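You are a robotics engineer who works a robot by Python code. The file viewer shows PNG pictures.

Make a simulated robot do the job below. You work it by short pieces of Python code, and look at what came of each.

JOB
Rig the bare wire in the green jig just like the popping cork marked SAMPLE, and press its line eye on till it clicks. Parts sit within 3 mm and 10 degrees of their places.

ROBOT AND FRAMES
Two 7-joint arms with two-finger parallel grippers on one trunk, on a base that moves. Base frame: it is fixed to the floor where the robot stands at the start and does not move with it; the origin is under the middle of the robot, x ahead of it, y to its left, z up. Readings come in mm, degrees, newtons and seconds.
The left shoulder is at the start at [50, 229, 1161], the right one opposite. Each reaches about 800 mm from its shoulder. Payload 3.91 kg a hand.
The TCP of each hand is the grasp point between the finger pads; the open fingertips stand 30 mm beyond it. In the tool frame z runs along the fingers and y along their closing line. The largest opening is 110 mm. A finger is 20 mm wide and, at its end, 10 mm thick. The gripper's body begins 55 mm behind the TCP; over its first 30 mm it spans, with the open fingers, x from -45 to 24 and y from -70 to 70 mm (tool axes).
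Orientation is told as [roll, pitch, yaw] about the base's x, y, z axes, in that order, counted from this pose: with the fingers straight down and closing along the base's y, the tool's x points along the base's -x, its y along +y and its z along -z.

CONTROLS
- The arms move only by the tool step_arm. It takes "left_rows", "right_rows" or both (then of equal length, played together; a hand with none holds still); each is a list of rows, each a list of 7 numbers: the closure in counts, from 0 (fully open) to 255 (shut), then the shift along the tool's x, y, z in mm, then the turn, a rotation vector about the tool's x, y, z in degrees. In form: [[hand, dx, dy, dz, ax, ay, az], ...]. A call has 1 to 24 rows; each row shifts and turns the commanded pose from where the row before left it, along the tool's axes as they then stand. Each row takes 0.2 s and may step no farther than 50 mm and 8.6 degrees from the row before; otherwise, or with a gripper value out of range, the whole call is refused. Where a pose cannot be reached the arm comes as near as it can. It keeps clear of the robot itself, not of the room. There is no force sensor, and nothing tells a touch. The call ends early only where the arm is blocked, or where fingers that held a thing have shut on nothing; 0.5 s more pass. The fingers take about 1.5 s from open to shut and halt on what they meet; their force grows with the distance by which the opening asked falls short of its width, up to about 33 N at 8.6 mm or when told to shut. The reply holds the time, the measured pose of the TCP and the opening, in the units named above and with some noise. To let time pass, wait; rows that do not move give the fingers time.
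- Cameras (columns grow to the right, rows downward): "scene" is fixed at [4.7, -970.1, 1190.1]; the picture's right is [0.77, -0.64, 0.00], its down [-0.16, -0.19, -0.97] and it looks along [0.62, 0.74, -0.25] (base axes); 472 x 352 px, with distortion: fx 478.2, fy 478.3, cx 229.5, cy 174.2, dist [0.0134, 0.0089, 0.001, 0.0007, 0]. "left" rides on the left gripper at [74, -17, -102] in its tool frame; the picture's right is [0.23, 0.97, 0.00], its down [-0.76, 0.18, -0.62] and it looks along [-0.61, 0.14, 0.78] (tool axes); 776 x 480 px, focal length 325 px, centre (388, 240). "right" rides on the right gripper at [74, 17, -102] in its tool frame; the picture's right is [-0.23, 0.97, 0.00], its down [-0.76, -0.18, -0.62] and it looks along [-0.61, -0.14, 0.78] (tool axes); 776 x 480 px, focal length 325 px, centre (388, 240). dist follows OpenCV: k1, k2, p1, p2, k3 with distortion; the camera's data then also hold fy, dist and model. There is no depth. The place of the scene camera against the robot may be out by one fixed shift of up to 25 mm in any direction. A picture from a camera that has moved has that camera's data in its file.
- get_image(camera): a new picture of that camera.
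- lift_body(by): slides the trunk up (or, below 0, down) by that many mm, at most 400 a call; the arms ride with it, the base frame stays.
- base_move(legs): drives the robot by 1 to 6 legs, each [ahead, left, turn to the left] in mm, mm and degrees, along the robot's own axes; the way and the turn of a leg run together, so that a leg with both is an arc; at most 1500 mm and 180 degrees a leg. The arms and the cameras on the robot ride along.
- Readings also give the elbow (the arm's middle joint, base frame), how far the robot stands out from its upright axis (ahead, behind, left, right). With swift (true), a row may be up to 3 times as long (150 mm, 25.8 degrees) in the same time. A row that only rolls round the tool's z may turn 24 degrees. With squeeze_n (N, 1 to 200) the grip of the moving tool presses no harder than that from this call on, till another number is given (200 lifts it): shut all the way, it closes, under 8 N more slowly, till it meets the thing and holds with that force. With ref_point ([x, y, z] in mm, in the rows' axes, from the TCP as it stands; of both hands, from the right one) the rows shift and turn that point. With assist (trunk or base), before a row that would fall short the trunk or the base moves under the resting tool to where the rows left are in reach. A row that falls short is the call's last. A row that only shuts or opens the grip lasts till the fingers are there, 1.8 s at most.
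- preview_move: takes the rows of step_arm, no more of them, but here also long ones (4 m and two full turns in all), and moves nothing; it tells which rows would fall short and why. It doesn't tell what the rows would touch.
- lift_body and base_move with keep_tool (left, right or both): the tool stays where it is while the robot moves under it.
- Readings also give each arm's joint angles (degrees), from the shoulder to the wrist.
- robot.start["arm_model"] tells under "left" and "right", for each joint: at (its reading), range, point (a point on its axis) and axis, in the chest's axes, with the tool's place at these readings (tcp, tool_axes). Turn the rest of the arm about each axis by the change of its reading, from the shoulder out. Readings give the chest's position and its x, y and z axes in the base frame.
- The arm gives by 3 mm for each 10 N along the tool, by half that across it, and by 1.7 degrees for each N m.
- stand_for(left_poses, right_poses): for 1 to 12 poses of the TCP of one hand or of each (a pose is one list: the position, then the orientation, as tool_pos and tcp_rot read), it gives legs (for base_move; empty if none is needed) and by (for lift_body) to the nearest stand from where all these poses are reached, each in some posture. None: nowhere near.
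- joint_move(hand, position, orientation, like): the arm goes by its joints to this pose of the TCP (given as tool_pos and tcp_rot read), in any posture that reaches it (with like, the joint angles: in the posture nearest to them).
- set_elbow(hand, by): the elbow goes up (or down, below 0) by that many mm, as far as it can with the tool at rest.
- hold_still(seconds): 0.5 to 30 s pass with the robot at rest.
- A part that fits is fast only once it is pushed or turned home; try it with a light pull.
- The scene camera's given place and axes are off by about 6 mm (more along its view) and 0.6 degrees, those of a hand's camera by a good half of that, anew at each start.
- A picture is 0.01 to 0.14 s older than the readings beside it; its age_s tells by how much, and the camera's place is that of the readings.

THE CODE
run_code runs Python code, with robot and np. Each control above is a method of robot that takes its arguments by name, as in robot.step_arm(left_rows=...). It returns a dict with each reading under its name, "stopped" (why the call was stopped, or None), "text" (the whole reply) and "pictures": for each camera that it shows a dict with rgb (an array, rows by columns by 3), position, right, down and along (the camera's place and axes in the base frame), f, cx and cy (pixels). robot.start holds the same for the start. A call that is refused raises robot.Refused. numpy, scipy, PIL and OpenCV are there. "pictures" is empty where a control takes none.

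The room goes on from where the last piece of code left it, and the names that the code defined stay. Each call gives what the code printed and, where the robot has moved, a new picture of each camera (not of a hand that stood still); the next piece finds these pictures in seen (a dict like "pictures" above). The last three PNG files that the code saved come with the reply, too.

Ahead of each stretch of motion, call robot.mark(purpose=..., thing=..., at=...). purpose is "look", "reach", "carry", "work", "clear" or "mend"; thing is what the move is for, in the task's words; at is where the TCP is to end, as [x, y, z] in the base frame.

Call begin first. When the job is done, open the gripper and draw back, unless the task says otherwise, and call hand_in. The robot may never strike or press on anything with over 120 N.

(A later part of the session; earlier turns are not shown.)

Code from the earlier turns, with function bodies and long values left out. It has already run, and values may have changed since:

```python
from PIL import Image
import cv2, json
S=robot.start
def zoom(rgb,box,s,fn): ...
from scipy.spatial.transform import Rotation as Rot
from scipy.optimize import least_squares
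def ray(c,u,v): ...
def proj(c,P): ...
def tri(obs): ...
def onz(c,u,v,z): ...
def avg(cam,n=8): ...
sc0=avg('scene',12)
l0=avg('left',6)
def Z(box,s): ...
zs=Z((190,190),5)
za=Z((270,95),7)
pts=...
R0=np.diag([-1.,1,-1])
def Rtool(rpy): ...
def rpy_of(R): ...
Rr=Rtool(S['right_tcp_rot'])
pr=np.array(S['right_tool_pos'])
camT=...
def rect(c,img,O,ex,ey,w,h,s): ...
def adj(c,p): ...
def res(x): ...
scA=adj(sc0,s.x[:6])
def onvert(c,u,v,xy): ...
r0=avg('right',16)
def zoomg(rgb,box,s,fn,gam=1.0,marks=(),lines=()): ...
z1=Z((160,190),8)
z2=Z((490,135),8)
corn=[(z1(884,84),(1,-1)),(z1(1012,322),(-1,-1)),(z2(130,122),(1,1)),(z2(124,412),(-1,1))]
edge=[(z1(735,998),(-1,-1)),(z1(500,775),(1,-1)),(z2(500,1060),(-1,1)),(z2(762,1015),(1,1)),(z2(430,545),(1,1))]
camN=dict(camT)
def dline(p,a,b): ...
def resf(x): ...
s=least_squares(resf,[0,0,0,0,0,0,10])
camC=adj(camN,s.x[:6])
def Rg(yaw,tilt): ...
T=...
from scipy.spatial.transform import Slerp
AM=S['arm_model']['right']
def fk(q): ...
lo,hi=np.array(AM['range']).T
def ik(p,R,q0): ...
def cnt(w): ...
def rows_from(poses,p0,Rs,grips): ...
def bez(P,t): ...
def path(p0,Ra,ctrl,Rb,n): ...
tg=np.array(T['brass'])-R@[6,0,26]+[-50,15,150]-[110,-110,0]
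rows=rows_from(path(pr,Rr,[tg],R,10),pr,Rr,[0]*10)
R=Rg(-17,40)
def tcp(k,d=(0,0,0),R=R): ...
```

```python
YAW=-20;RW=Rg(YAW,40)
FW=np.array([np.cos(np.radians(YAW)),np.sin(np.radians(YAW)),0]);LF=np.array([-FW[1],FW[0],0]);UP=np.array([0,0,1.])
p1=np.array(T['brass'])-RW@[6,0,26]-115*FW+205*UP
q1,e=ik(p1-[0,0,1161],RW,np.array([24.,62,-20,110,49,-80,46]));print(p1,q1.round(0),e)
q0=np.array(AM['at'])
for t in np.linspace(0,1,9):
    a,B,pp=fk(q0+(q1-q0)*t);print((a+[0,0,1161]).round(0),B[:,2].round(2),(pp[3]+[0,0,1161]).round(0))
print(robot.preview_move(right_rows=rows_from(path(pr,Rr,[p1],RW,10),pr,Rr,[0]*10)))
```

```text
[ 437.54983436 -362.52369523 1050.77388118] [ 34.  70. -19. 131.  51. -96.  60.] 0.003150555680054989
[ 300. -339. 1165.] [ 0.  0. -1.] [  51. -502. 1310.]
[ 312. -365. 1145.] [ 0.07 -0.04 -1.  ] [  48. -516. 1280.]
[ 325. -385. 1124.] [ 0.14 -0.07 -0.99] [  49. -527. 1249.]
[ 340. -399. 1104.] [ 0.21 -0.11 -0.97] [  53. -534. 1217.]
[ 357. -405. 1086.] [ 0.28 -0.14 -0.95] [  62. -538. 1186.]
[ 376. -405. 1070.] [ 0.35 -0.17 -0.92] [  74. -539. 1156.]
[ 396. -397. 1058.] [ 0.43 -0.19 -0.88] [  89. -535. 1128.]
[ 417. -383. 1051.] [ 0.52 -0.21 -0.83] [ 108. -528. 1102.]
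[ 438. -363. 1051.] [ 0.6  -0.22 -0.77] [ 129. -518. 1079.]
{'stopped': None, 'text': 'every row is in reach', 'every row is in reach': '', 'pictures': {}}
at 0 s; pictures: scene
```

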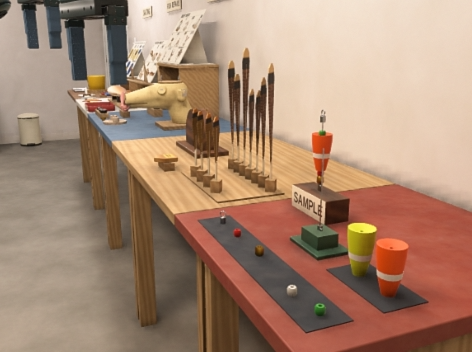

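```python
V={}
def rec(name,r,n=8,scene=True):
    global last
    last=r
    c=avg('right',n);c['tcp']=np.array(r['right_tool_pos']);c['R']=Rtool(r['right_tcp_rot']);c['w']=r['right_width'];c['q']=r['right_joint angles']
    if scene: c['scene']=avg('scene',n)
    V[name]=c
    print(name,'stopped',r['stopped'],'t',r['t'],r['right_tool_pos'],r['right_tcp_rot'],r['right_width'],r['right_joint angles'],r['chest position'],'cam',(c['R'].T@(c['position']-c['tcp'])).round(2))
    return c
robot.mark(purpose='reach',thing='brass weight',at=list(map(float,p1)))
r=robot.joint_move(hand='right',position=list(map(float,p1)),orientation=list(map(float,rpy_of(RW))),like=list(map(float,q1)))
c=rec('v1',r)
zoomg(c['f32'],(200,0,600,320),3,'a.png')
```

```text
v1 stopped None t 2.2 [438.3, -362.5, 1051.3] [0.2, -39.8, -20.4] 109.9 [36.3, 71.2, -21.6, 130.8, 51.5, -94.8, 61.1] [0.5, 0.7, 1160.8] cam [  75.28   16.1  -101.58]
at 2 s; pictures: scene, right, a.png
```

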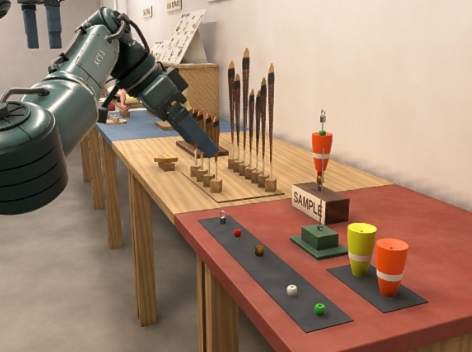

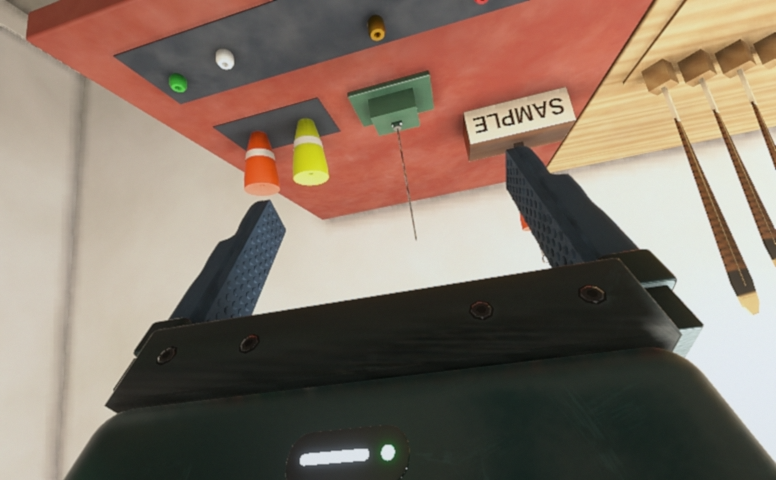

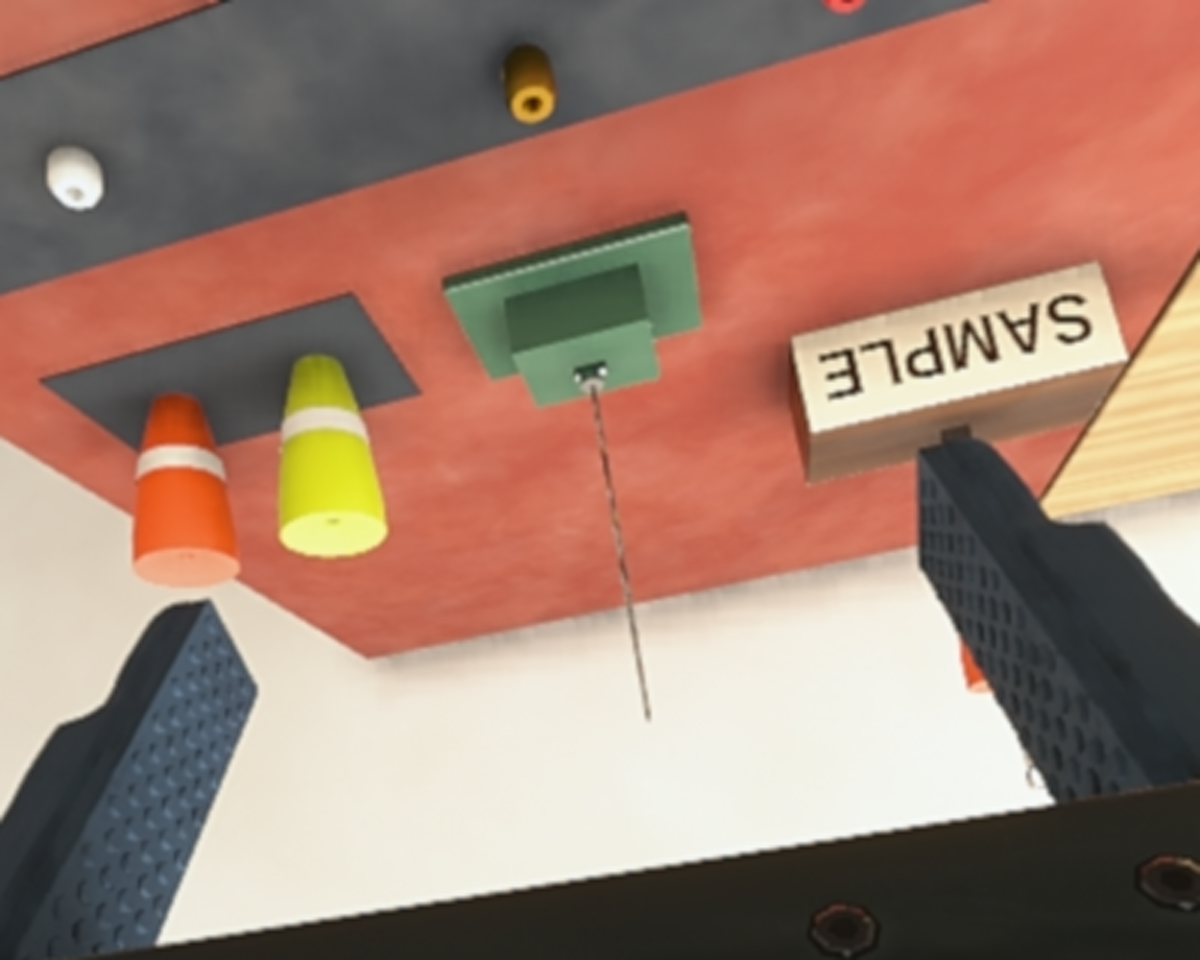

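```python
def axes(c): return np.stack([c['right'],c['down'],c['along']],1)
r0['tcp']=pr;r0['R']=Rr;V['v0']=r0
for k in('v0','v1'):
    c=V[k];print(k,rpy_of(axes(c)@axes(camN).T).round(2),c['position'],(c['position']-axes(c)@axes(camN).T@[74,17,-102]).round(2),c['tcp'])
def camfrom(p,R,m=None):
    m=m or camC
    return {'position':p+R@m['position'],'right':R@m['right'],'down':R@m['down'],'along':R@m['along'],'f':m['f'],'cx':m['cx'],'cy':m['cy']}
zv=Z((200,0),3)
cams={'s':sc0,'r':camfrom(pr,Rr),'l':l0,'v':camfrom(V['v1']['tcp'],V['v1']['R'])}
idm={id(sc0):'s',id(l0):'l'}
O={k:[(idm.get(id(c),'r'),u,v) for c,u,v in o] for k,o in pts.items()}
for k,p in dict(brass=(529,84),white=(75,178),crimp=(592,384),jigFR=(513,353),jigFL=(650,319),plateFR=(445,290),plateFL=(691,224),mat2FL=(353,294),orangehole=(188,557)).items(): O[k].append(('v',*zv(*p)))
O['mat1FR'].append(('v',113.7,55.5))
O['green']=[('s',*zs(650,597)),('v',177.7,83)]
O['tip']=[('s',*za(375,371)),('v',*zv(648,721))]
O['yellowhole']=[('s',*zs(858,206)),('v',*zv(332,521))]
O['mat2FR']=[('s',*zs(972,613)),('v',*zv(41,381))]
O['labBR']=[('s',*za(385,908)),('v',*zv(792,338))]
O['labTR']=[('s',*za(390,748)),('v',*zv(810,432))]
O['labBL']=[('s',*za(153,780)),('v',*zv(1098,263))]
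O['labTL']=[('s',*za(155,628)),('v',*zv(1128,361))]
names=list(O)
def res(x):
    cs={k:adj(cams[k],x[6*i:6*i+6]) for i,k in enumerate('srlv')}
    P=dict(zip(names,x[24:].reshape(-1,3)))
    r=[x[:3]/14,x[3:6]/.4,x[6:9]/.6,x[9:12]/.2,x[12:15]/2.5,x[15:18]/.3,x[18:21]/.6,x[21:24]/.2]
    for k in names:
        for c,u,v in O[k]: r.append((proj(cs[c],P[k])-[u,v])/.4)
    z=lambda k:P[k][2]
    r.append(np.array([z('mat1FL')-z('mat1BL'),z('mat1FL')-z('mat1FR'),z('mat1FL')-z('mat2FL'),z('mat2FR')-z('mat2FL'),z('jigFR')-z('jigFL'),z('plateFR')-z('plateFL'),z('red')-z('white'),z('red')-z('green')])/.3)
    return np.concatenate(r)
x0=np.concatenate([np.zeros(24)]+[tri([(cams[c],u,v) for c,u,v in O[k]])[0] for k in names])
s=least_squares(res,x0);print(s.cost,s.x[:24].reshape(4,6).round(2))
P0=dict(zip(names,s.x[24:].reshape(-1,3)))
for k in names: print(k,P0[k].round(1))
scA=adj(sc0,s.x[:6]); ba0=s.x[:24].reshape(4,6)
```

```text
v0 [ 0.   -0.04  0.05] [ 224.4 -321.6 1264.6] [ 298.49 -338.54 1162.65] [ 300.4 -339.2 1164.2]
v1 [ 1.000e-02 -3.985e+01 -2.017e+01] [ 328.6 -304.9 1081.2] [ 437.43 -362.96 1050.3 ] [ 438.3 -362.5 1051.3]
23.991269905640056 [[  5.25   6.67 -13.91  -0.07   0.26  -0.17]
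 [  0.19   0.06   0.04   0.09  -0.21   0.11]
 [ -1.78  -0.57   2.36  -0.3    0.    -0.47]
 [ -0.1   -0.04  -0.15  -0.22   0.24   0.08]]
brass [ 551.4 -403.5  831.7]
red [ 579.1 -312.8  830.3]
white [ 491.7 -535.3  830.3]
eye [ 604.2 -239.2  828.9]
crimp [ 660.9 -447.3  862.4]
jigFR [ 631.5 -466.1  854.6]
jigFL [ 649.1 -413.8  854.5]
plateFR [ 614.2 -482.6  827.1]
plateFL [ 644.4 -389.6  827.3]
mat2FL [ 597.3 -514.6  822.1]
mat1FL [ 575.5 -188.9  822.1]
mat1BL [ 645.  -210.7  822.1]
mat1FR [ 434.9 -611.5  822. ]
orangehole [ 601.5 -624.5  896.9]
green [ 481.4 -595.8  830.3]
tip [ 659.7 -447.1 1006.9]
yellowhole [ 622.4 -559.2  896.6]
mat2FR [ 553.  -649.9  822.2]
labBR [ 756.  -383.3  822.6]
labTR [ 753.7 -384.1  872.7]
labBL [ 798.8 -253.9  822.1]
labTL [ 796.2 -254.2  873.6]
at 2 s; pictures: none, as the robot has not moved
```

```python
cmd={'p':p1.copy(),'R':RW.copy(),'g':0.}
def go(ctrl,Rb=None,n=8,g=None,gspan=(0,1),preview=False,**kw):
    Rb=cmd['R'] if Rb is None else Rb
    ps=path(cmd['p'],cmd['R'],ctrl,Rb,n)
    return run(ps,g,gspan,preview,**kw)
def run(ps,g=None,gspan=(0,1),preview=False,**kw):
    n=len(ps);g=cmd['g'] if g is None else g
    gs=[cmd['g']+(g-cmd['g'])*np.clip(((i+1)/n-gspan[0])/(gspan[1]-gspan[0]),0,1) for i in range(n)]
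    rows=rows_from(ps,cmd['p'],cmd['R'],gs)
    pv=robot.preview_move(right_rows=rows)['text']
    if preview: print(pv);return
    assert pv.startswith('every'),pv
    r=robot.step_arm(right_rows=rows,**kw)
    cmd.update(p=ps[-1][0],R=ps[-1][1],g=g);print('cmd',cmd['p'].round(2),rpy_of(cmd['R']).round(2))
    return r
GP=np.array([6,0,26.])
p=P0['brass']-RW@GP-22*FW+42*UP
robot.mark(purpose='reach',thing='brass weight',at=list(map(float,P0['brass']-RW@GP)))
r=go([p],n=9,g=cnt(38));print(r['text'])
c=rec('v2',r)
zoomg(c['f32'],(250,40,650,320),3,'a.png')
```

```text
cmd [ 519.36 -391.79  897.47] [  0. -40. -20.]
t: 4.3
left_tool_pos: [352.6, -0.8, 1208.5]
left_tcp_rot: [-0.1, 0.0, -0.1]
left_width: 110.0
left_joint angles: [112.8, 12.5, -71.5, 93.4, -64.7, 110.4, -90.8]
left_elbow: [332.9, 276.5, 1286.9]
right_tool_pos: [521.1, -393.1, 897.1]
right_tcp_rot: [-0.2, -40.0, -20.0]
right_width: 38.1
right_joint angles: [26.8, 59.1, -32.2, 107.1, 31.5, -71.7, 54.7]
right_elbow: [142.0, -489.2, 1020.6]
right joints allow a turn about the tool's z of: [200.0, -250.0]
trunk travel left (down, up): [-381.0, 122.0]
robot x, y, heading: [1.1, -2.8, 0.2]
stands out: [555.0, 295.0, 339.0, 563.0]
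chest position: [0.4, 0.7, 1160.7]
chest axes: [[1.0, 0.0, 0.0], [0.0, 1.0, 0.0], [0.0, 0.0, 1.0]]
v2 stopped None t 4.3 [521.1, -393.1, 897.1] [-0.2, -40.0, -20.0] 38.1 [26.8, 59.1, -32.2, 107.1, 31.5, -71.7, 54.7] [0.4, 0.7, 1160.7] cam [  77.51   17.87 -101.78]
at 4 s; pictures: scene, right, a.png
```

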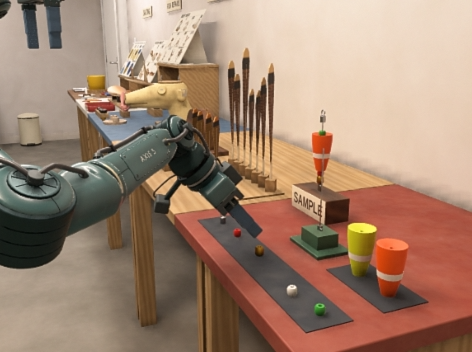

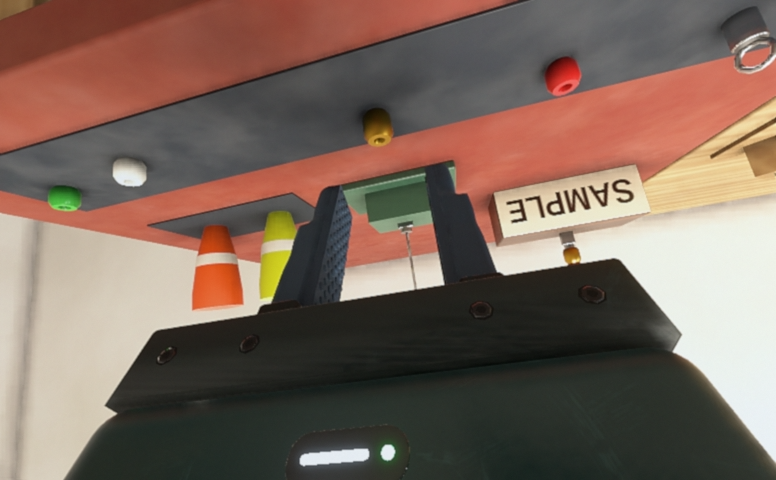

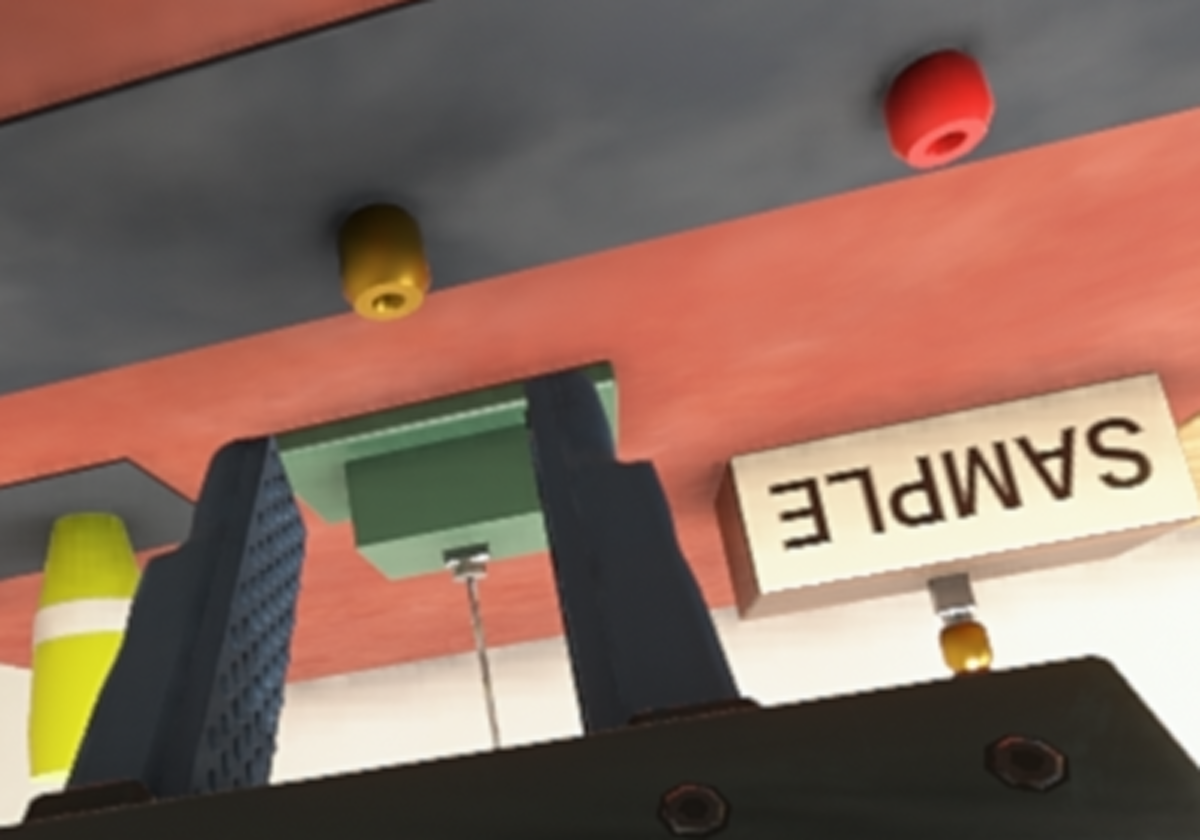

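```python
def Rof(c): 
    U,_,Vt=np.linalg.svd(axes(c)@axes(camN).T);return U@Vt
for k in V:
    c=V[k];Rk=Rof(c);print(k,rpy_of(Rk).round(2),(Rk.T@(c['position']-c['tcp'])).round(2),c['position'])
    if 'q' in c:
        a,B,_=fk(c['q']);print('   fk',(a+[.4,.7,1160.8]).round(2),rpy_of(B).round(2),(Rk.T@(c['position']-a-[.4,.7,1160.8])).round(2))
OFF=np.array([76.2,17.2,-101.])
def prior(c):
    Rk=Rof(c);return c['position']-Rk@OFF,Rk
cams['w']=camfrom(*prior(V['v2']));cams['v']=camfrom(*prior(V['v1']));cams['r']=camfrom(*prior(V['v0']))
zw=Z((250,40),3)
for k,p in dict(brass=(384,262),red=(939,109),crimp=(469,574),jigFR=(356,549),plateFL=(614,377),mat2FL=(127,460),labBR=(731,457),labTR=(762,593),labBL=(1157,373),labTL=(1203,515)).items(): O[k].append(('w',*zw(*p)))
O['white'].append(('w',129.5,172));O['green'].append(('w',65,198));O['eye'].append(('w',746,29));O['mat2FR'].append(('w',148,225.7))
def res(x):
    cs={k:adj(cams[k],x[6*i:6*i+6]) for i,k in enumerate('srlvw')}
    P=dict(zip(names,x[30:].reshape(-1,3)))
    r=[x[:3]/14,x[3:6]/.4,x[6:9]/.6,x[9:12]/.2,x[12:15]/2.5,x[15:18]/.3,x[18:21]/.6,x[21:24]/.2,x[24:27]/.6,x[27:30]/.2]
    for k in names:
        for c,u,v in O[k]: r.append((proj(cs[c],P[k])-[u,v])/.4)
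    z=lambda k:P[k][2]
    r.append(np.array([z('mat1FL')-z('mat1BL'),z('mat1FL')-z('mat1FR'),z('mat1FL')-z('mat2FL'),z('mat2FR')-z('mat2FL'),z('jigFR')-z('jigFL'),z('plateFR')-z('plateFL'),z('red')-z('white'),z('red')-z('green')])/.3)
    return np.concatenate(r)
x0=np.concatenate([np.zeros(30)]+[P0[k] for k in names])
s=least_squares(res,x0,loss='soft_l1');print(s.cost,s.x[:30].reshape(5,6).round(2))
P0=dict(zip(names,s.x[30:].reshape(-1,3)));ba0=s.x[:30].reshape(5,6)
CA={k:adj(cams[k],ba0[i]) for i,k in enumerate('srlvw')}
d=P0['mat1FL']-P0['mat1FR'];th=np.degrees(np.arctan2(-d[0],d[1]));print(th)
RT=Rot.from_euler('z',th,degrees=True).as_matrix();OT=np.r_[P0['crimp'][:2],P0['mat1FL'][2]]
for k in names: print(k,P0[k].round(1),(RT.T@(P0[k]-OT)).round(1))
zoomg(V['v2']['f32'],(696,0,776,90),10,'a.png')
zoomg(V['v2']['f32'],(340,150,470,260),9,'b.png')
zoomg(V['v1']['f32'],(335,55,445,150),10,'c.png')
```

```text
v1 [ 1.000e-02 -3.985e+01 -2.017e+01] [  75.14   16.27 -101.66] [ 328.6 -304.9 1081.2]
   fk [ 437.97 -361.85 1051.6 ] [  0.05 -39.9  -20.34] [  74.92   15.77 -101.09]
v0 [ 0.   -0.04  0.05] [  75.92   17.67 -100.45] [ 224.4 -321.6 1264.6]
v2 [ -0.14 -39.91 -19.92] [  77.64   18.16 -101.63] [ 410.1 -333.3  925.2]
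   fk [ 520.99 -391.59  896.2 ] [ -0.15 -39.88 -20.01] [  76.59   16.78 -101.92]
27.619833012956292 [[  4.57   4.52 -14.34  -0.07   0.3   -0.15]
 [  0.05  -0.     0.12  -0.02  -0.19   0.08]
 [ -1.54  -0.16   1.58  -0.32   0.02  -0.57]
 [ -0.2    0.07  -0.73   0.03   0.41  -0.  ]
 [  0.22  -0.07   0.33  -0.06   0.1    0.03]]
-18.38875114481617
brass [ 551.5 -404.3  830. ] [-117.5    7.1    9.2]
red [ 579.2 -313.7  828.7] [-119.8  101.8    7.9]
white [ 491.5 -536.7  828.8] [-132.7 -137.5    7.9]
eye [ 603.8 -239.9  828. ] [-119.7  179.7    7.1]
crimp [ 660.7 -448.1  861.5] [ 0.   0.  40.7]
jigFR [ 631.4 -467.1  853.5] [-21.8 -27.3  32.7]
jigFL [ 648.9 -414.6  853.4] [-21.7  28.   32.6]
plateFR [ 614.2 -483.7  825.6] [-32.9 -48.4   4.8]
plateFL [ 644.4 -390.8  825.7] [-33.5  49.3   4.9]
mat2FL [ 597.2 -515.8  820.9] [-39.  -84.3   0.1]
mat1FL [ 575.2 -189.8  820.8] [-162.6  218.2    0. ]
mat1BL [ 644.8 -211.6  820.8] [-89.7 219.4   0. ]
mat1FR [ 434.5 -613.   820.8] [-1.626e+02 -2.279e+02 -1.000e-01]
orangehole [ 601.7 -625.8  895.5] [   0.  -187.3   74.7]
green [ 481.5 -597.   828.6] [-123.1 -197.9    7.8]
tip [ 659.9 -448.1 1005.9] [ -0.7  -0.2 185. ]
yellowhole [ 622.5 -560.4  895.2] [  -0.8 -118.6   74.4]
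mat2FR [ 552.7 -651.3  820.9] [-3.840e+01 -2.269e+02  1.000e-01]
labBR [ 756.5 -384.1  820.5] [70.7 91.  -0.3]
labTR [ 754.9 -384.2  870.8] [69.2 90.4 49.9]
labBL [ 798.4 -254.1  821.4] [ 69.5 227.6   0.5]
labTL [ 798.2 -254.4  871. ] [ 69.4 227.2  50.2]
at 4 s; pictures: a.png, b.png, c.png
```

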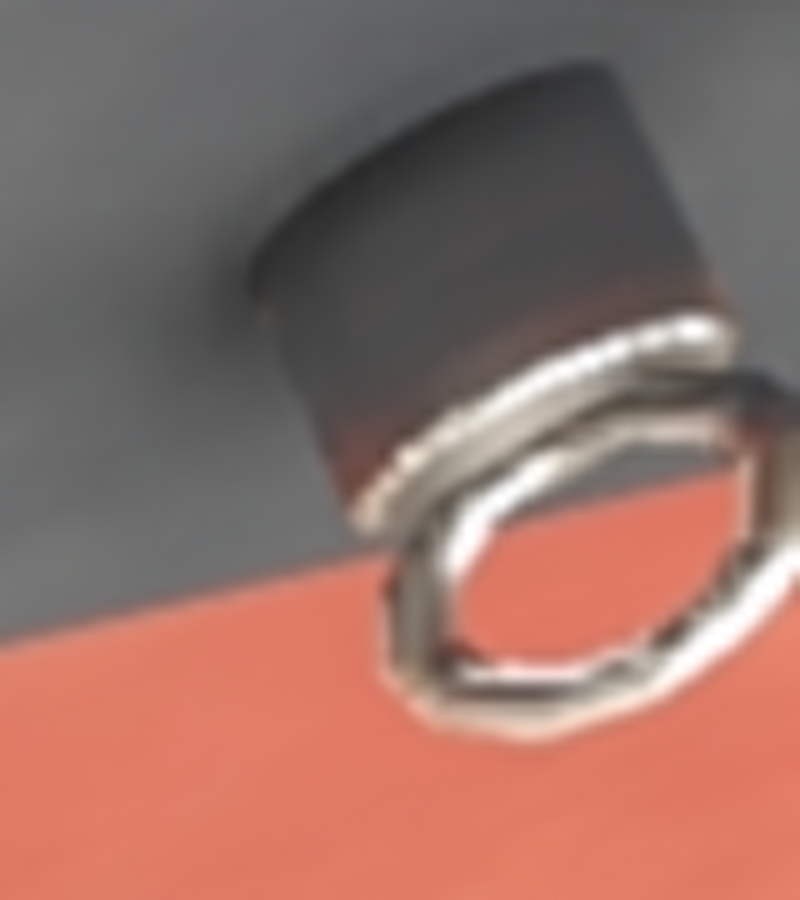

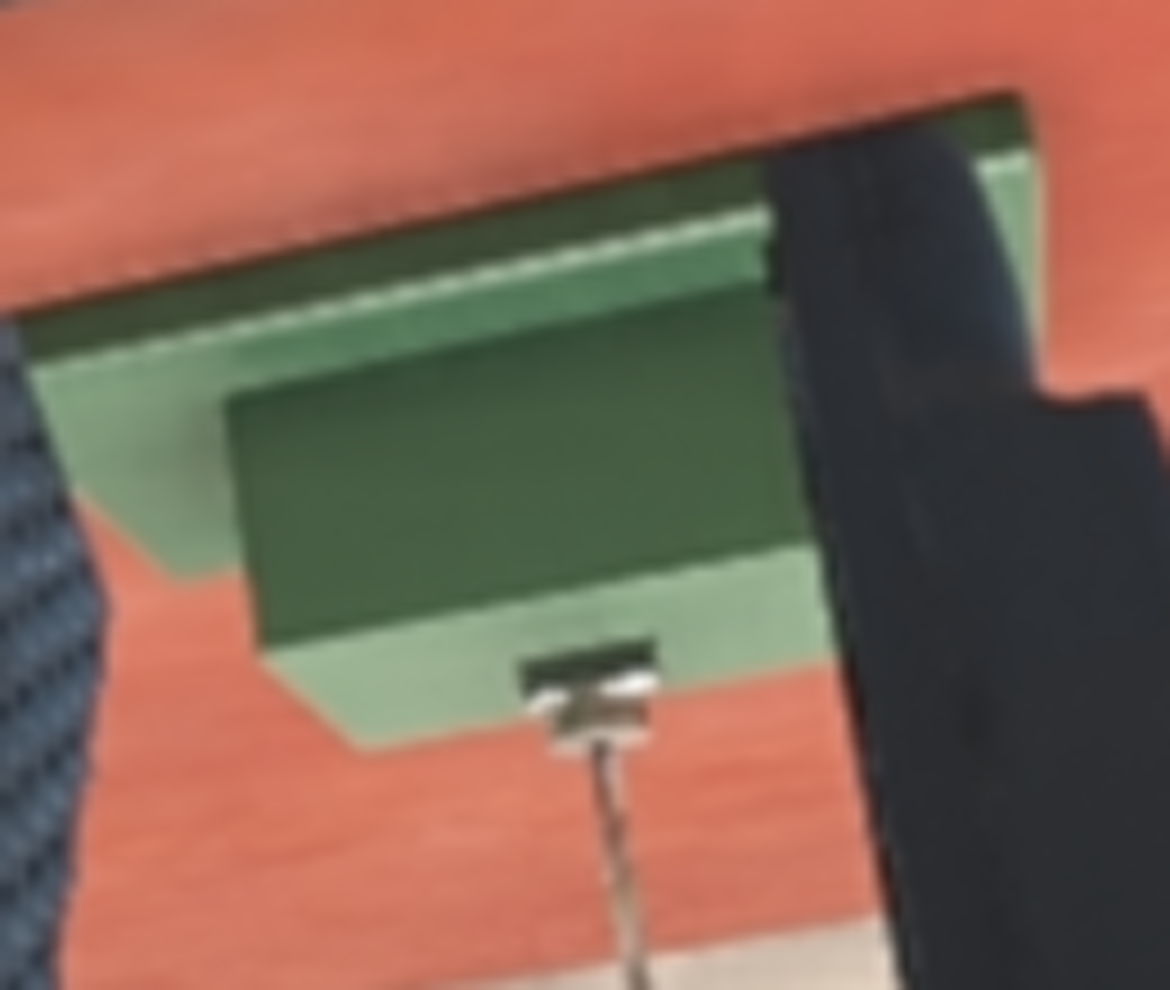

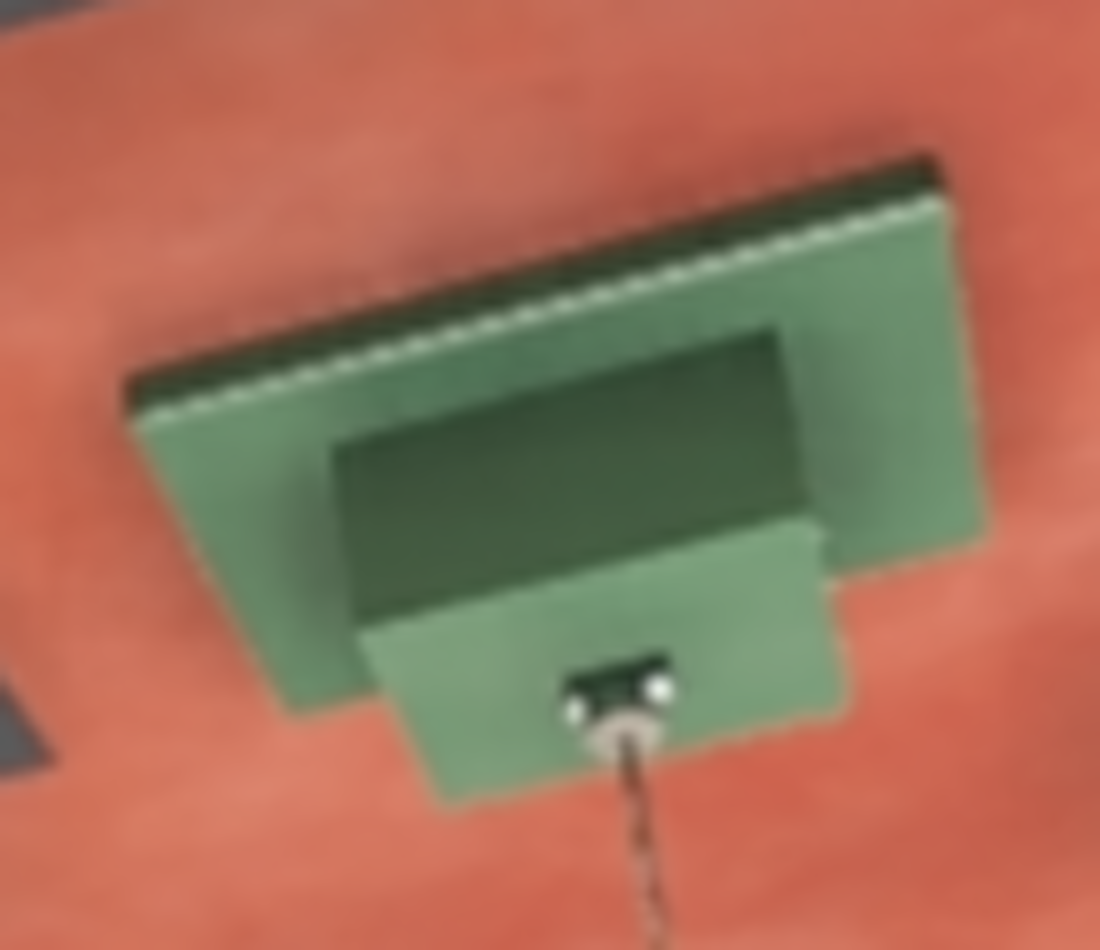

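```python
from scipy.ndimage import map_coordinates
M=dict(m1a0=-162.6,m1a1=-89.7,m1b0=-228.,m1b1=218.5,m2a0=-39.,m2a1=39.,m2b0=-227.,m2b1=-84.3,tm=1.,pa=33.7,pb=49.3,ph=5.,ba=21.8,bb=27.7,bh=32.7,la=69.4,lb0=90.6,lb1=227.4,lh0=.3,lh1=50.,wa=0.,wb=0.,wa0=0.,wb0=0.,wh=185.)
def edges(M,cp):
    E={};m=type('o',(),M)
    def rectE(n,a0,a1,b0,b1,ht,hb,cl):
        E[n+'F']=([a0,b0,hb],[a0,b1,hb],cl)
        E[n+'B']=([a1,b0,ht],[a1,b1,ht],cl)
        h=hb if cp[1]<b0 else ht;E[n+'R']=([a0,b0,h],[a1,b0,h],cl)
        h=hb if cp[1]>b1 else ht;E[n+'L']=([a0,b1,h],[a1,b1,h],cl)
    rectE('m1',m.m1a0,m.m1a1,m.m1b0,m.m1b1,0,-m.tm,('red','gray'))
    rectE('m2',m.m2a0,m.m2a1,m.m2b0,m.m2b1,0,-m.tm,('red','gray'))
    rectE('p',-m.pa,m.pa,-m.pb,m.pb,m.ph-.3,-m.tm+.2,('red','green'))
    E['bTF']=([-m.ba,-m.bb,m.bh],[-m.ba,m.bb,m.bh],('green','green'))
    E['bBF']=([-m.ba,-m.bb,m.ph],[-m.ba,m.bb,m.ph],('green','green'))
    E['bTB']=([m.ba,-m.bb,m.bh],[m.ba,m.bb,m.bh],('green','bg'))
    for sg,n in((-1,'R'),(1,'L')):
        E['bV'+n]=([-m.ba,sg*m.bb,m.ph],[-m.ba,sg*m.bb,m.bh],('green','bg') if sg*cp[1]<m.bb else None)
        E['bT'+n]=([-m.ba,sg*m.bb,m.bh],[m.ba,sg*m.bb,m.bh],('green','bg') if sg*cp[1]<m.bb else None)
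    E['lB']=([m.la,m.lb0,m.lh0],[m.la,m.lb1,m.lh0],('lab','any'))
    E['lT']=([m.la,m.lb0,m.lh1],[m.la,m.lb1,m.lh1],('lab','any'))
    E['lR']=([m.la,m.lb0,m.lh0],[m.la,m.lb0,m.lh1],('lab','any'))
    E['lL']=([m.la,m.lb1,m.lh0],[m.la,m.lb1,m.lh1],('lab','red'))
    E['wire']=([m.wa0,m.wb0,42],[m.wa,m.wb,185],'ridge')
    return {k:(np.array(a,float),np.array(b,float),c) for k,(a,b,c) in E.items()}
def samp(img,uv):
    return np.stack([map_coordinates(img[...,i],[uv[...,1]-.5,uv[...,0]-.5],order=1,mode='nearest') for i in range(3)],-1)
def iscl(c,k):
    R_,G,B=c
    red=R_-G>40 and R_>110 and G>45 and B>.68*G and G>.33*R_ and G<.72*R_
    return {'red':red,'gray':max(c)-min(c)<25 and 50<np.mean(c)<160,'green':G-R_>6 and G-B>4 and B>.5*G,'lab':np.mean(c)>170,'any':np.mean(c)>60,'bg':red or np.mean(c)>185}[k]
def toT(c):
    d={k:v for k,v in c.items() if k in('f','fy','cx','cy','dist')};d['position']=RT.T@(c['position']-OT)
    for k in('right','down','along'): d[k]=RT.T@c[k]
    return d
def gmask(w,dil=4):
    m=np.zeros((480,776),np.uint8)
    cv2.fillPoly(m,[np.array([(152,330),(617,258),(690,335),(776,470),(776,480),(55,480),(105,405)])],1)
    for sg in(-1,1):
        for P in ([[x,sg*(w/2+t),z] for x in(-10,10) for t in(0,12) for z in(30,-55)],[[x,sg*(w/2+t),z] for x in(-11,11) for t in(0,21) for z in(2,-55)],[[x,sg*(w/2+t),z] for x in(-18,18) for t in(-2,24) for z in(-42,-55)]):
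            cv2.fillConvexPoly(m,cv2.convexHull(proj(camC,np.array(P)).astype(np.int32)),1)
    return cv2.dilate(m,np.ones((2*dil+1,)*2,np.uint8)) if dil else m
def cylmask(m,c,ab,r,h0,h1):
    t=np.linspace(0,2*np.pi,24);P=np.array([[ab[0]+r*np.cos(a),ab[1]+r*np.sin(a),h] for a in t for h in(h0,h1)])
    if ((P-c['position'])@c['along']).min()>20: cv2.fillConvexPoly(m,cv2.convexHull(proj(c,P).astype(np.int32)),1)
def measure(c,img,mask,W=3.):
    H,Wd=mask.shape;out={};ts=np.arange(-W,W+.01,.25)
    for k,(A,B,cl) in edges(M,c['position']).items():
        if cl is None: continue
        P=A+(B-A)*np.linspace(0,1,600)[:,None];P=P[(P-c['position'])@c['along']>30]
        if len(P)<3: continue
        uv=proj(c,P);d=np.r_[0,np.cumsum(np.linalg.norm(np.diff(uv,axis=0),axis=1))]
        ss=np.arange(3,d[-1]-3,1.5);q=np.stack([np.interp(ss,d,uv[:,0]),np.interp(ss,d,uv[:,1])],1)
        t=uv[-1]-uv[0];t/=np.linalg.norm(t);nn=np.array([-t[1],t[0]])
        q=q[(q[:,0]>5)&(q[:,0]<Wd-5)&(q[:,1]>5)&(q[:,1]<H-5)]
        q=q[mask[q[:,1].astype(int),q[:,0].astype(int)]==0]
        if not len(q): continue
        pr_=samp(img,q[:,None]+ts[None,:,None]*nn);L=[]
        for p,f in zip(q,pr_):
            a,b=f[:3].mean(0),f[-3:].mean(0)
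            if cl=='ridge':
                if np.abs(a-b).max()>10: continue
                bgc=(a+b)/2
                if bgc.mean()>170 and bgc[0]-bgc[2]<40: g=(bgc-f).mean(1)
                elif bgc[0]-bgc[2]>60: g=(bgc[0]-bgc[2])-(f[:,0]-f[:,2])
                else: continue
                if g.max()<20: continue
                g=np.clip(g-.2*g.max(),0,None);L.append(p+nn*(g@ts/g.sum()));continue
            if not((iscl(a,cl[0]) and iscl(b,cl[1])) or (iscl(b,cl[0]) and iscl(a,cl[1]))): continue
            w=np.array([1,-1,0.]) if cl==('red','gray') and A[2]<0 else b-a
            if np.linalg.norm(b-a)<25: continue
            g=(f-a)@w/((b-a)@w);g=np.clip((g-.15)/.7,0,1)
            L.append(p+nn*(ts[0]-.125+.25*(1-g).sum()))
        if len(L)>3: out[k]=np.array(L)
    return out
def undist(c,uv):
    if 'dist' not in c: return (uv-[c['cx'],c['cy']])/c['f']
    K=np.array([[c['f'],0,c['cx']],[0,c['fy'],c['cy']],[0,0,1]])
    return cv2.undistortPoints(uv[:,None].astype(float),K,np.array(c['dist']))[:,0]
def eres(c,ob,M,cp):
    E=edges(M,cp);out={};Ax=axes(c)
    for k,uv in ob.items():
        n=Ax.T@np.cross(E[k][0]-c['position'],E[k][1]-c['position']);n/=np.linalg.norm(n[:2])
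        out[k]=(undist(c,uv)@n[:2]+n[2])*c['f']
    return out
PT={k:RT.T@(P0[k]-OT) for k in P0}
BV={}
def addview(name,c,img,mask,pri=None,extra=()):
    mask=mask.copy()
    for k in('brass','red','white','green'): cylmask(mask,c,PT[k],11,-1,21)
    cylmask(mask,c,PT['eye'],11,-1,34)
    for k in('orangehole','yellowhole'): cylmask(mask,c,PT[k],19,-1,25);cylmask(mask,c,PT[k],26,25,84)
    for e in extra: cylmask(mask,c,*e)
    BV[name]=dict(c=c,img=img,mask=mask,pri=pri,tip=None)
for n,k in(('v0','r'),('v1','v'),('v2','w')): addview(n,toT(CA[k]),V[n]['f32'],gmask(V[n].get('w',110)),prior(V[n]))
addview('s',toT(CA['s']),sc0['f32'],np.zeros((352,472),np.uint8))
G=dict(OT=OT.copy(),th=th,mr=np.zeros(3))
def RTf(t): return Rot.from_euler('z',t,degrees=True).as_matrix()
def toolT(c,m=None):
    m=m or camC;Rk=axes(c)@axes(m).T;return c['position']-Rk@m['position'],Rk
def BA(it=2,verbose=True):
    global camC
    for _ in range(it):
        for b in BV.values(): b['ob']=measure(b['c'],b['img'],b['mask'])
        mk=list(M);vk=list(BV);nm=len(mk)
        def f(x):
            Mx=dict(zip(mk,x[:nm]));o=x[nm:nm+3];Rt=RTf(x[nm+3]);m=adj(camN,x[nm+4:nm+10]);r=[resf(x[nm+4:nm+11])]
            for i,k in enumerate(vk):
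                b=BV[k];c=adj(b['c'],x[nm+11+6*i:nm+17+6*i])
                for e in eres(c,b['ob'],Mx,b['c']['position']).values():
                    e=e/.15;r.append(np.sign(e)*np.sqrt(4*np.log1p(e*e/4))*min(1,(4/len(e))**.35)*.6)
                if b['tip'] is not None: r.append((proj(c,[Mx['wa'],Mx['wb'],Mx['wh']])-b['tip'])/.25)
                if b['pri'] is not None:
                    p,Rk=toolT(c,m);r+=[(Rt@(p+Rk@OFF)+o-b['pri'][0]-b['pri'][1]@OFF)/.5,Rot.from_matrix(Rt@Rk@b['pri'][1].T).as_rotvec(degrees=True)/.1]
            r.append([(Mx['tm']-1)/.5,Mx['wa0']/.2,Mx['wb0']/.2,Mx['wa']/1,Mx['wb']/1,(Mx['wh']-185)/3])
            return np.concatenate(r)
        x0=np.r_[[M[k] for k in mk],G['OT'],G['th'],G.get('m',np.r_[1.59,1.47,-2.06,0,.2,0,9.3]),np.zeros(6*len(vk))]
        s=least_squares(f,x0,max_nfev=15);x=s.x
        M.update(zip(mk,x[:nm]));G.update(OT=x[nm:nm+3],th=x[nm+3],m=x[nm+4:nm+11]);camC=adj(camN,G['m'][:6])
        for i,k in enumerate(vk): BV[k]['c']=adj(BV[k]['c'],x[nm+11+6*i:nm+17+6*i])
    print('cost',round(s.cost,1),{k:round(float(v),2) for k,v in M.items()},G['OT'].round(2),round(G['th'],2),G['m'].round(2))
    if verbose:
      for k,b in BV.items():
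        e=np.concatenate(list(eres(b['c'],b['ob'],M,b['c']['position']).values()));t=''
        if b['pri'] is not None:
            p,Rk=toolT(b['c']);Rt=RTf(G['th']);t=((Rt@p+G['OT']).round(2),(Rt@p+G['OT']-b['pri'][0]).round(2),Rot.from_matrix(Rt@Rk@b['pri'][1].T).as_rotvec(degrees=True).round(2))
        print(k,len(e),np.median(abs(e)).round(3),*t)
BV['v1']['tip']=np.array(zv(648,721));BV['s']['tip']=np.array(za(375,371))
BA(3)
def showob(k,fn):
    b=BV[k];a=cv2.resize(b['img'].clip(0,255).astype(np.uint8),None,fx=2,fy=2);er=eres(b['c'],b['ob'],M,b['c']['position'])
    for n,uv in b['ob'].items():
        for p,e in zip(uv,er[n]): cv2.circle(a,(int(p[0]*2),int(p[1]*2)),1,(0,255,255) if abs(e)<.4 else (255,0,255),-1)
    Image.fromarray(a[:720]).save(fn);print(k,{n:round(float(np.median(e)),2) for n,e in er.items()})
showob('v1','a.png');showob('v2','b.png');showob('s','c.png')
```

```text
cost 71.2 {'m1a0': -162.98, 'm1a1': -89.47, 'm1b0': -228.41, 'm1b1': 218.28, 'm2a0': -38.43, 'm2a1': 39.25, 'm2b0': -228.0, 'm2b1': -85.31, 'tm': 1.78, 'pa': 33.3, 'pb': 49.21, 'ph': 6.23, 'ba': 21.87, 'bb': 27.82, 'bh': 31.95, 'la': 71.16, 'lb0': 90.01, 'lb1': 228.23, 'lh0': -0.86, 'lh1': 49.04, 'wa': -0.04, 'wb': -0.35, 'wa0': -0.01, 'wb0': -0.08, 'wh': 184.48} [ 661.66 -448.38  822.3 ] -18.25 [ 1.7   1.43 -2.06  0.03  0.17 -0.08  9.28]
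v0 445 0.064 [ 301.39 -338.85 1164.28] [ 0.71 -0.11  0.63] [-0.03 -0.18  0.02]
v1 897 0.053 [ 437.31 -363.17 1051.24] [-1.03  0.33 -1.25] [-0.    0.17 -0.03]
v2 1252 0.062 [ 520.54 -392.    897.22] [ 0.53 -0.32  0.57] [-0.06  0.02  0.01]
s 419 0.074
v1 {'m1F': 0.03, 'm1B': -0.03, 'm1R': 0.01, 'm2F': -0.01, 'm2B': -0.06, 'm2R': 0.01, 'm2L': -0.01, 'pF': 0.03, 'pB': -0.04, 'pR': -0.02, 'pL': -0.05, 'bTF': 0.01, 'bBF': 0.09, 'bTB': 0.03, 'bTR': -0.04, 'lB': -0.26, 'lT': 0.18, 'lR': 0.01, 'lL': 0.01, 'wire': 0.05}
v2 {'m1F': -0.03, 'm1B': 0.04, 'm1R': -0.02, 'm2F': 0.11, 'm2B': -0.09, 'm2R': -0.0, 'm2L': 0.06, 'pF': -0.08, 'pB': -0.14, 'bTF': -0.14, 'bBF': 0.03, 'bTB': 0.04, 'bVR': -0.18, 'bTR': 0.23, 'lB': 0.12, 'lT': -0.17, 'lL': -0.01, 'wire': -0.0}
s {'m1F': 0.03, 'm1B': 0.07, 'm1R': -0.0, 'm1L': -0.01, 'm2F': -0.16, 'm2B': 0.12, 'm2R': -0.01, 'm2L': -0.03, 'pF': -0.33, 'pL': 0.07, 'bTF': -0.01, 'bBF': -0.06, 'bTB': 0.2, 'bTL': -0.0, 'lT': 0.07}
at 4 s; pictures: a.png, b.png, c.png
```

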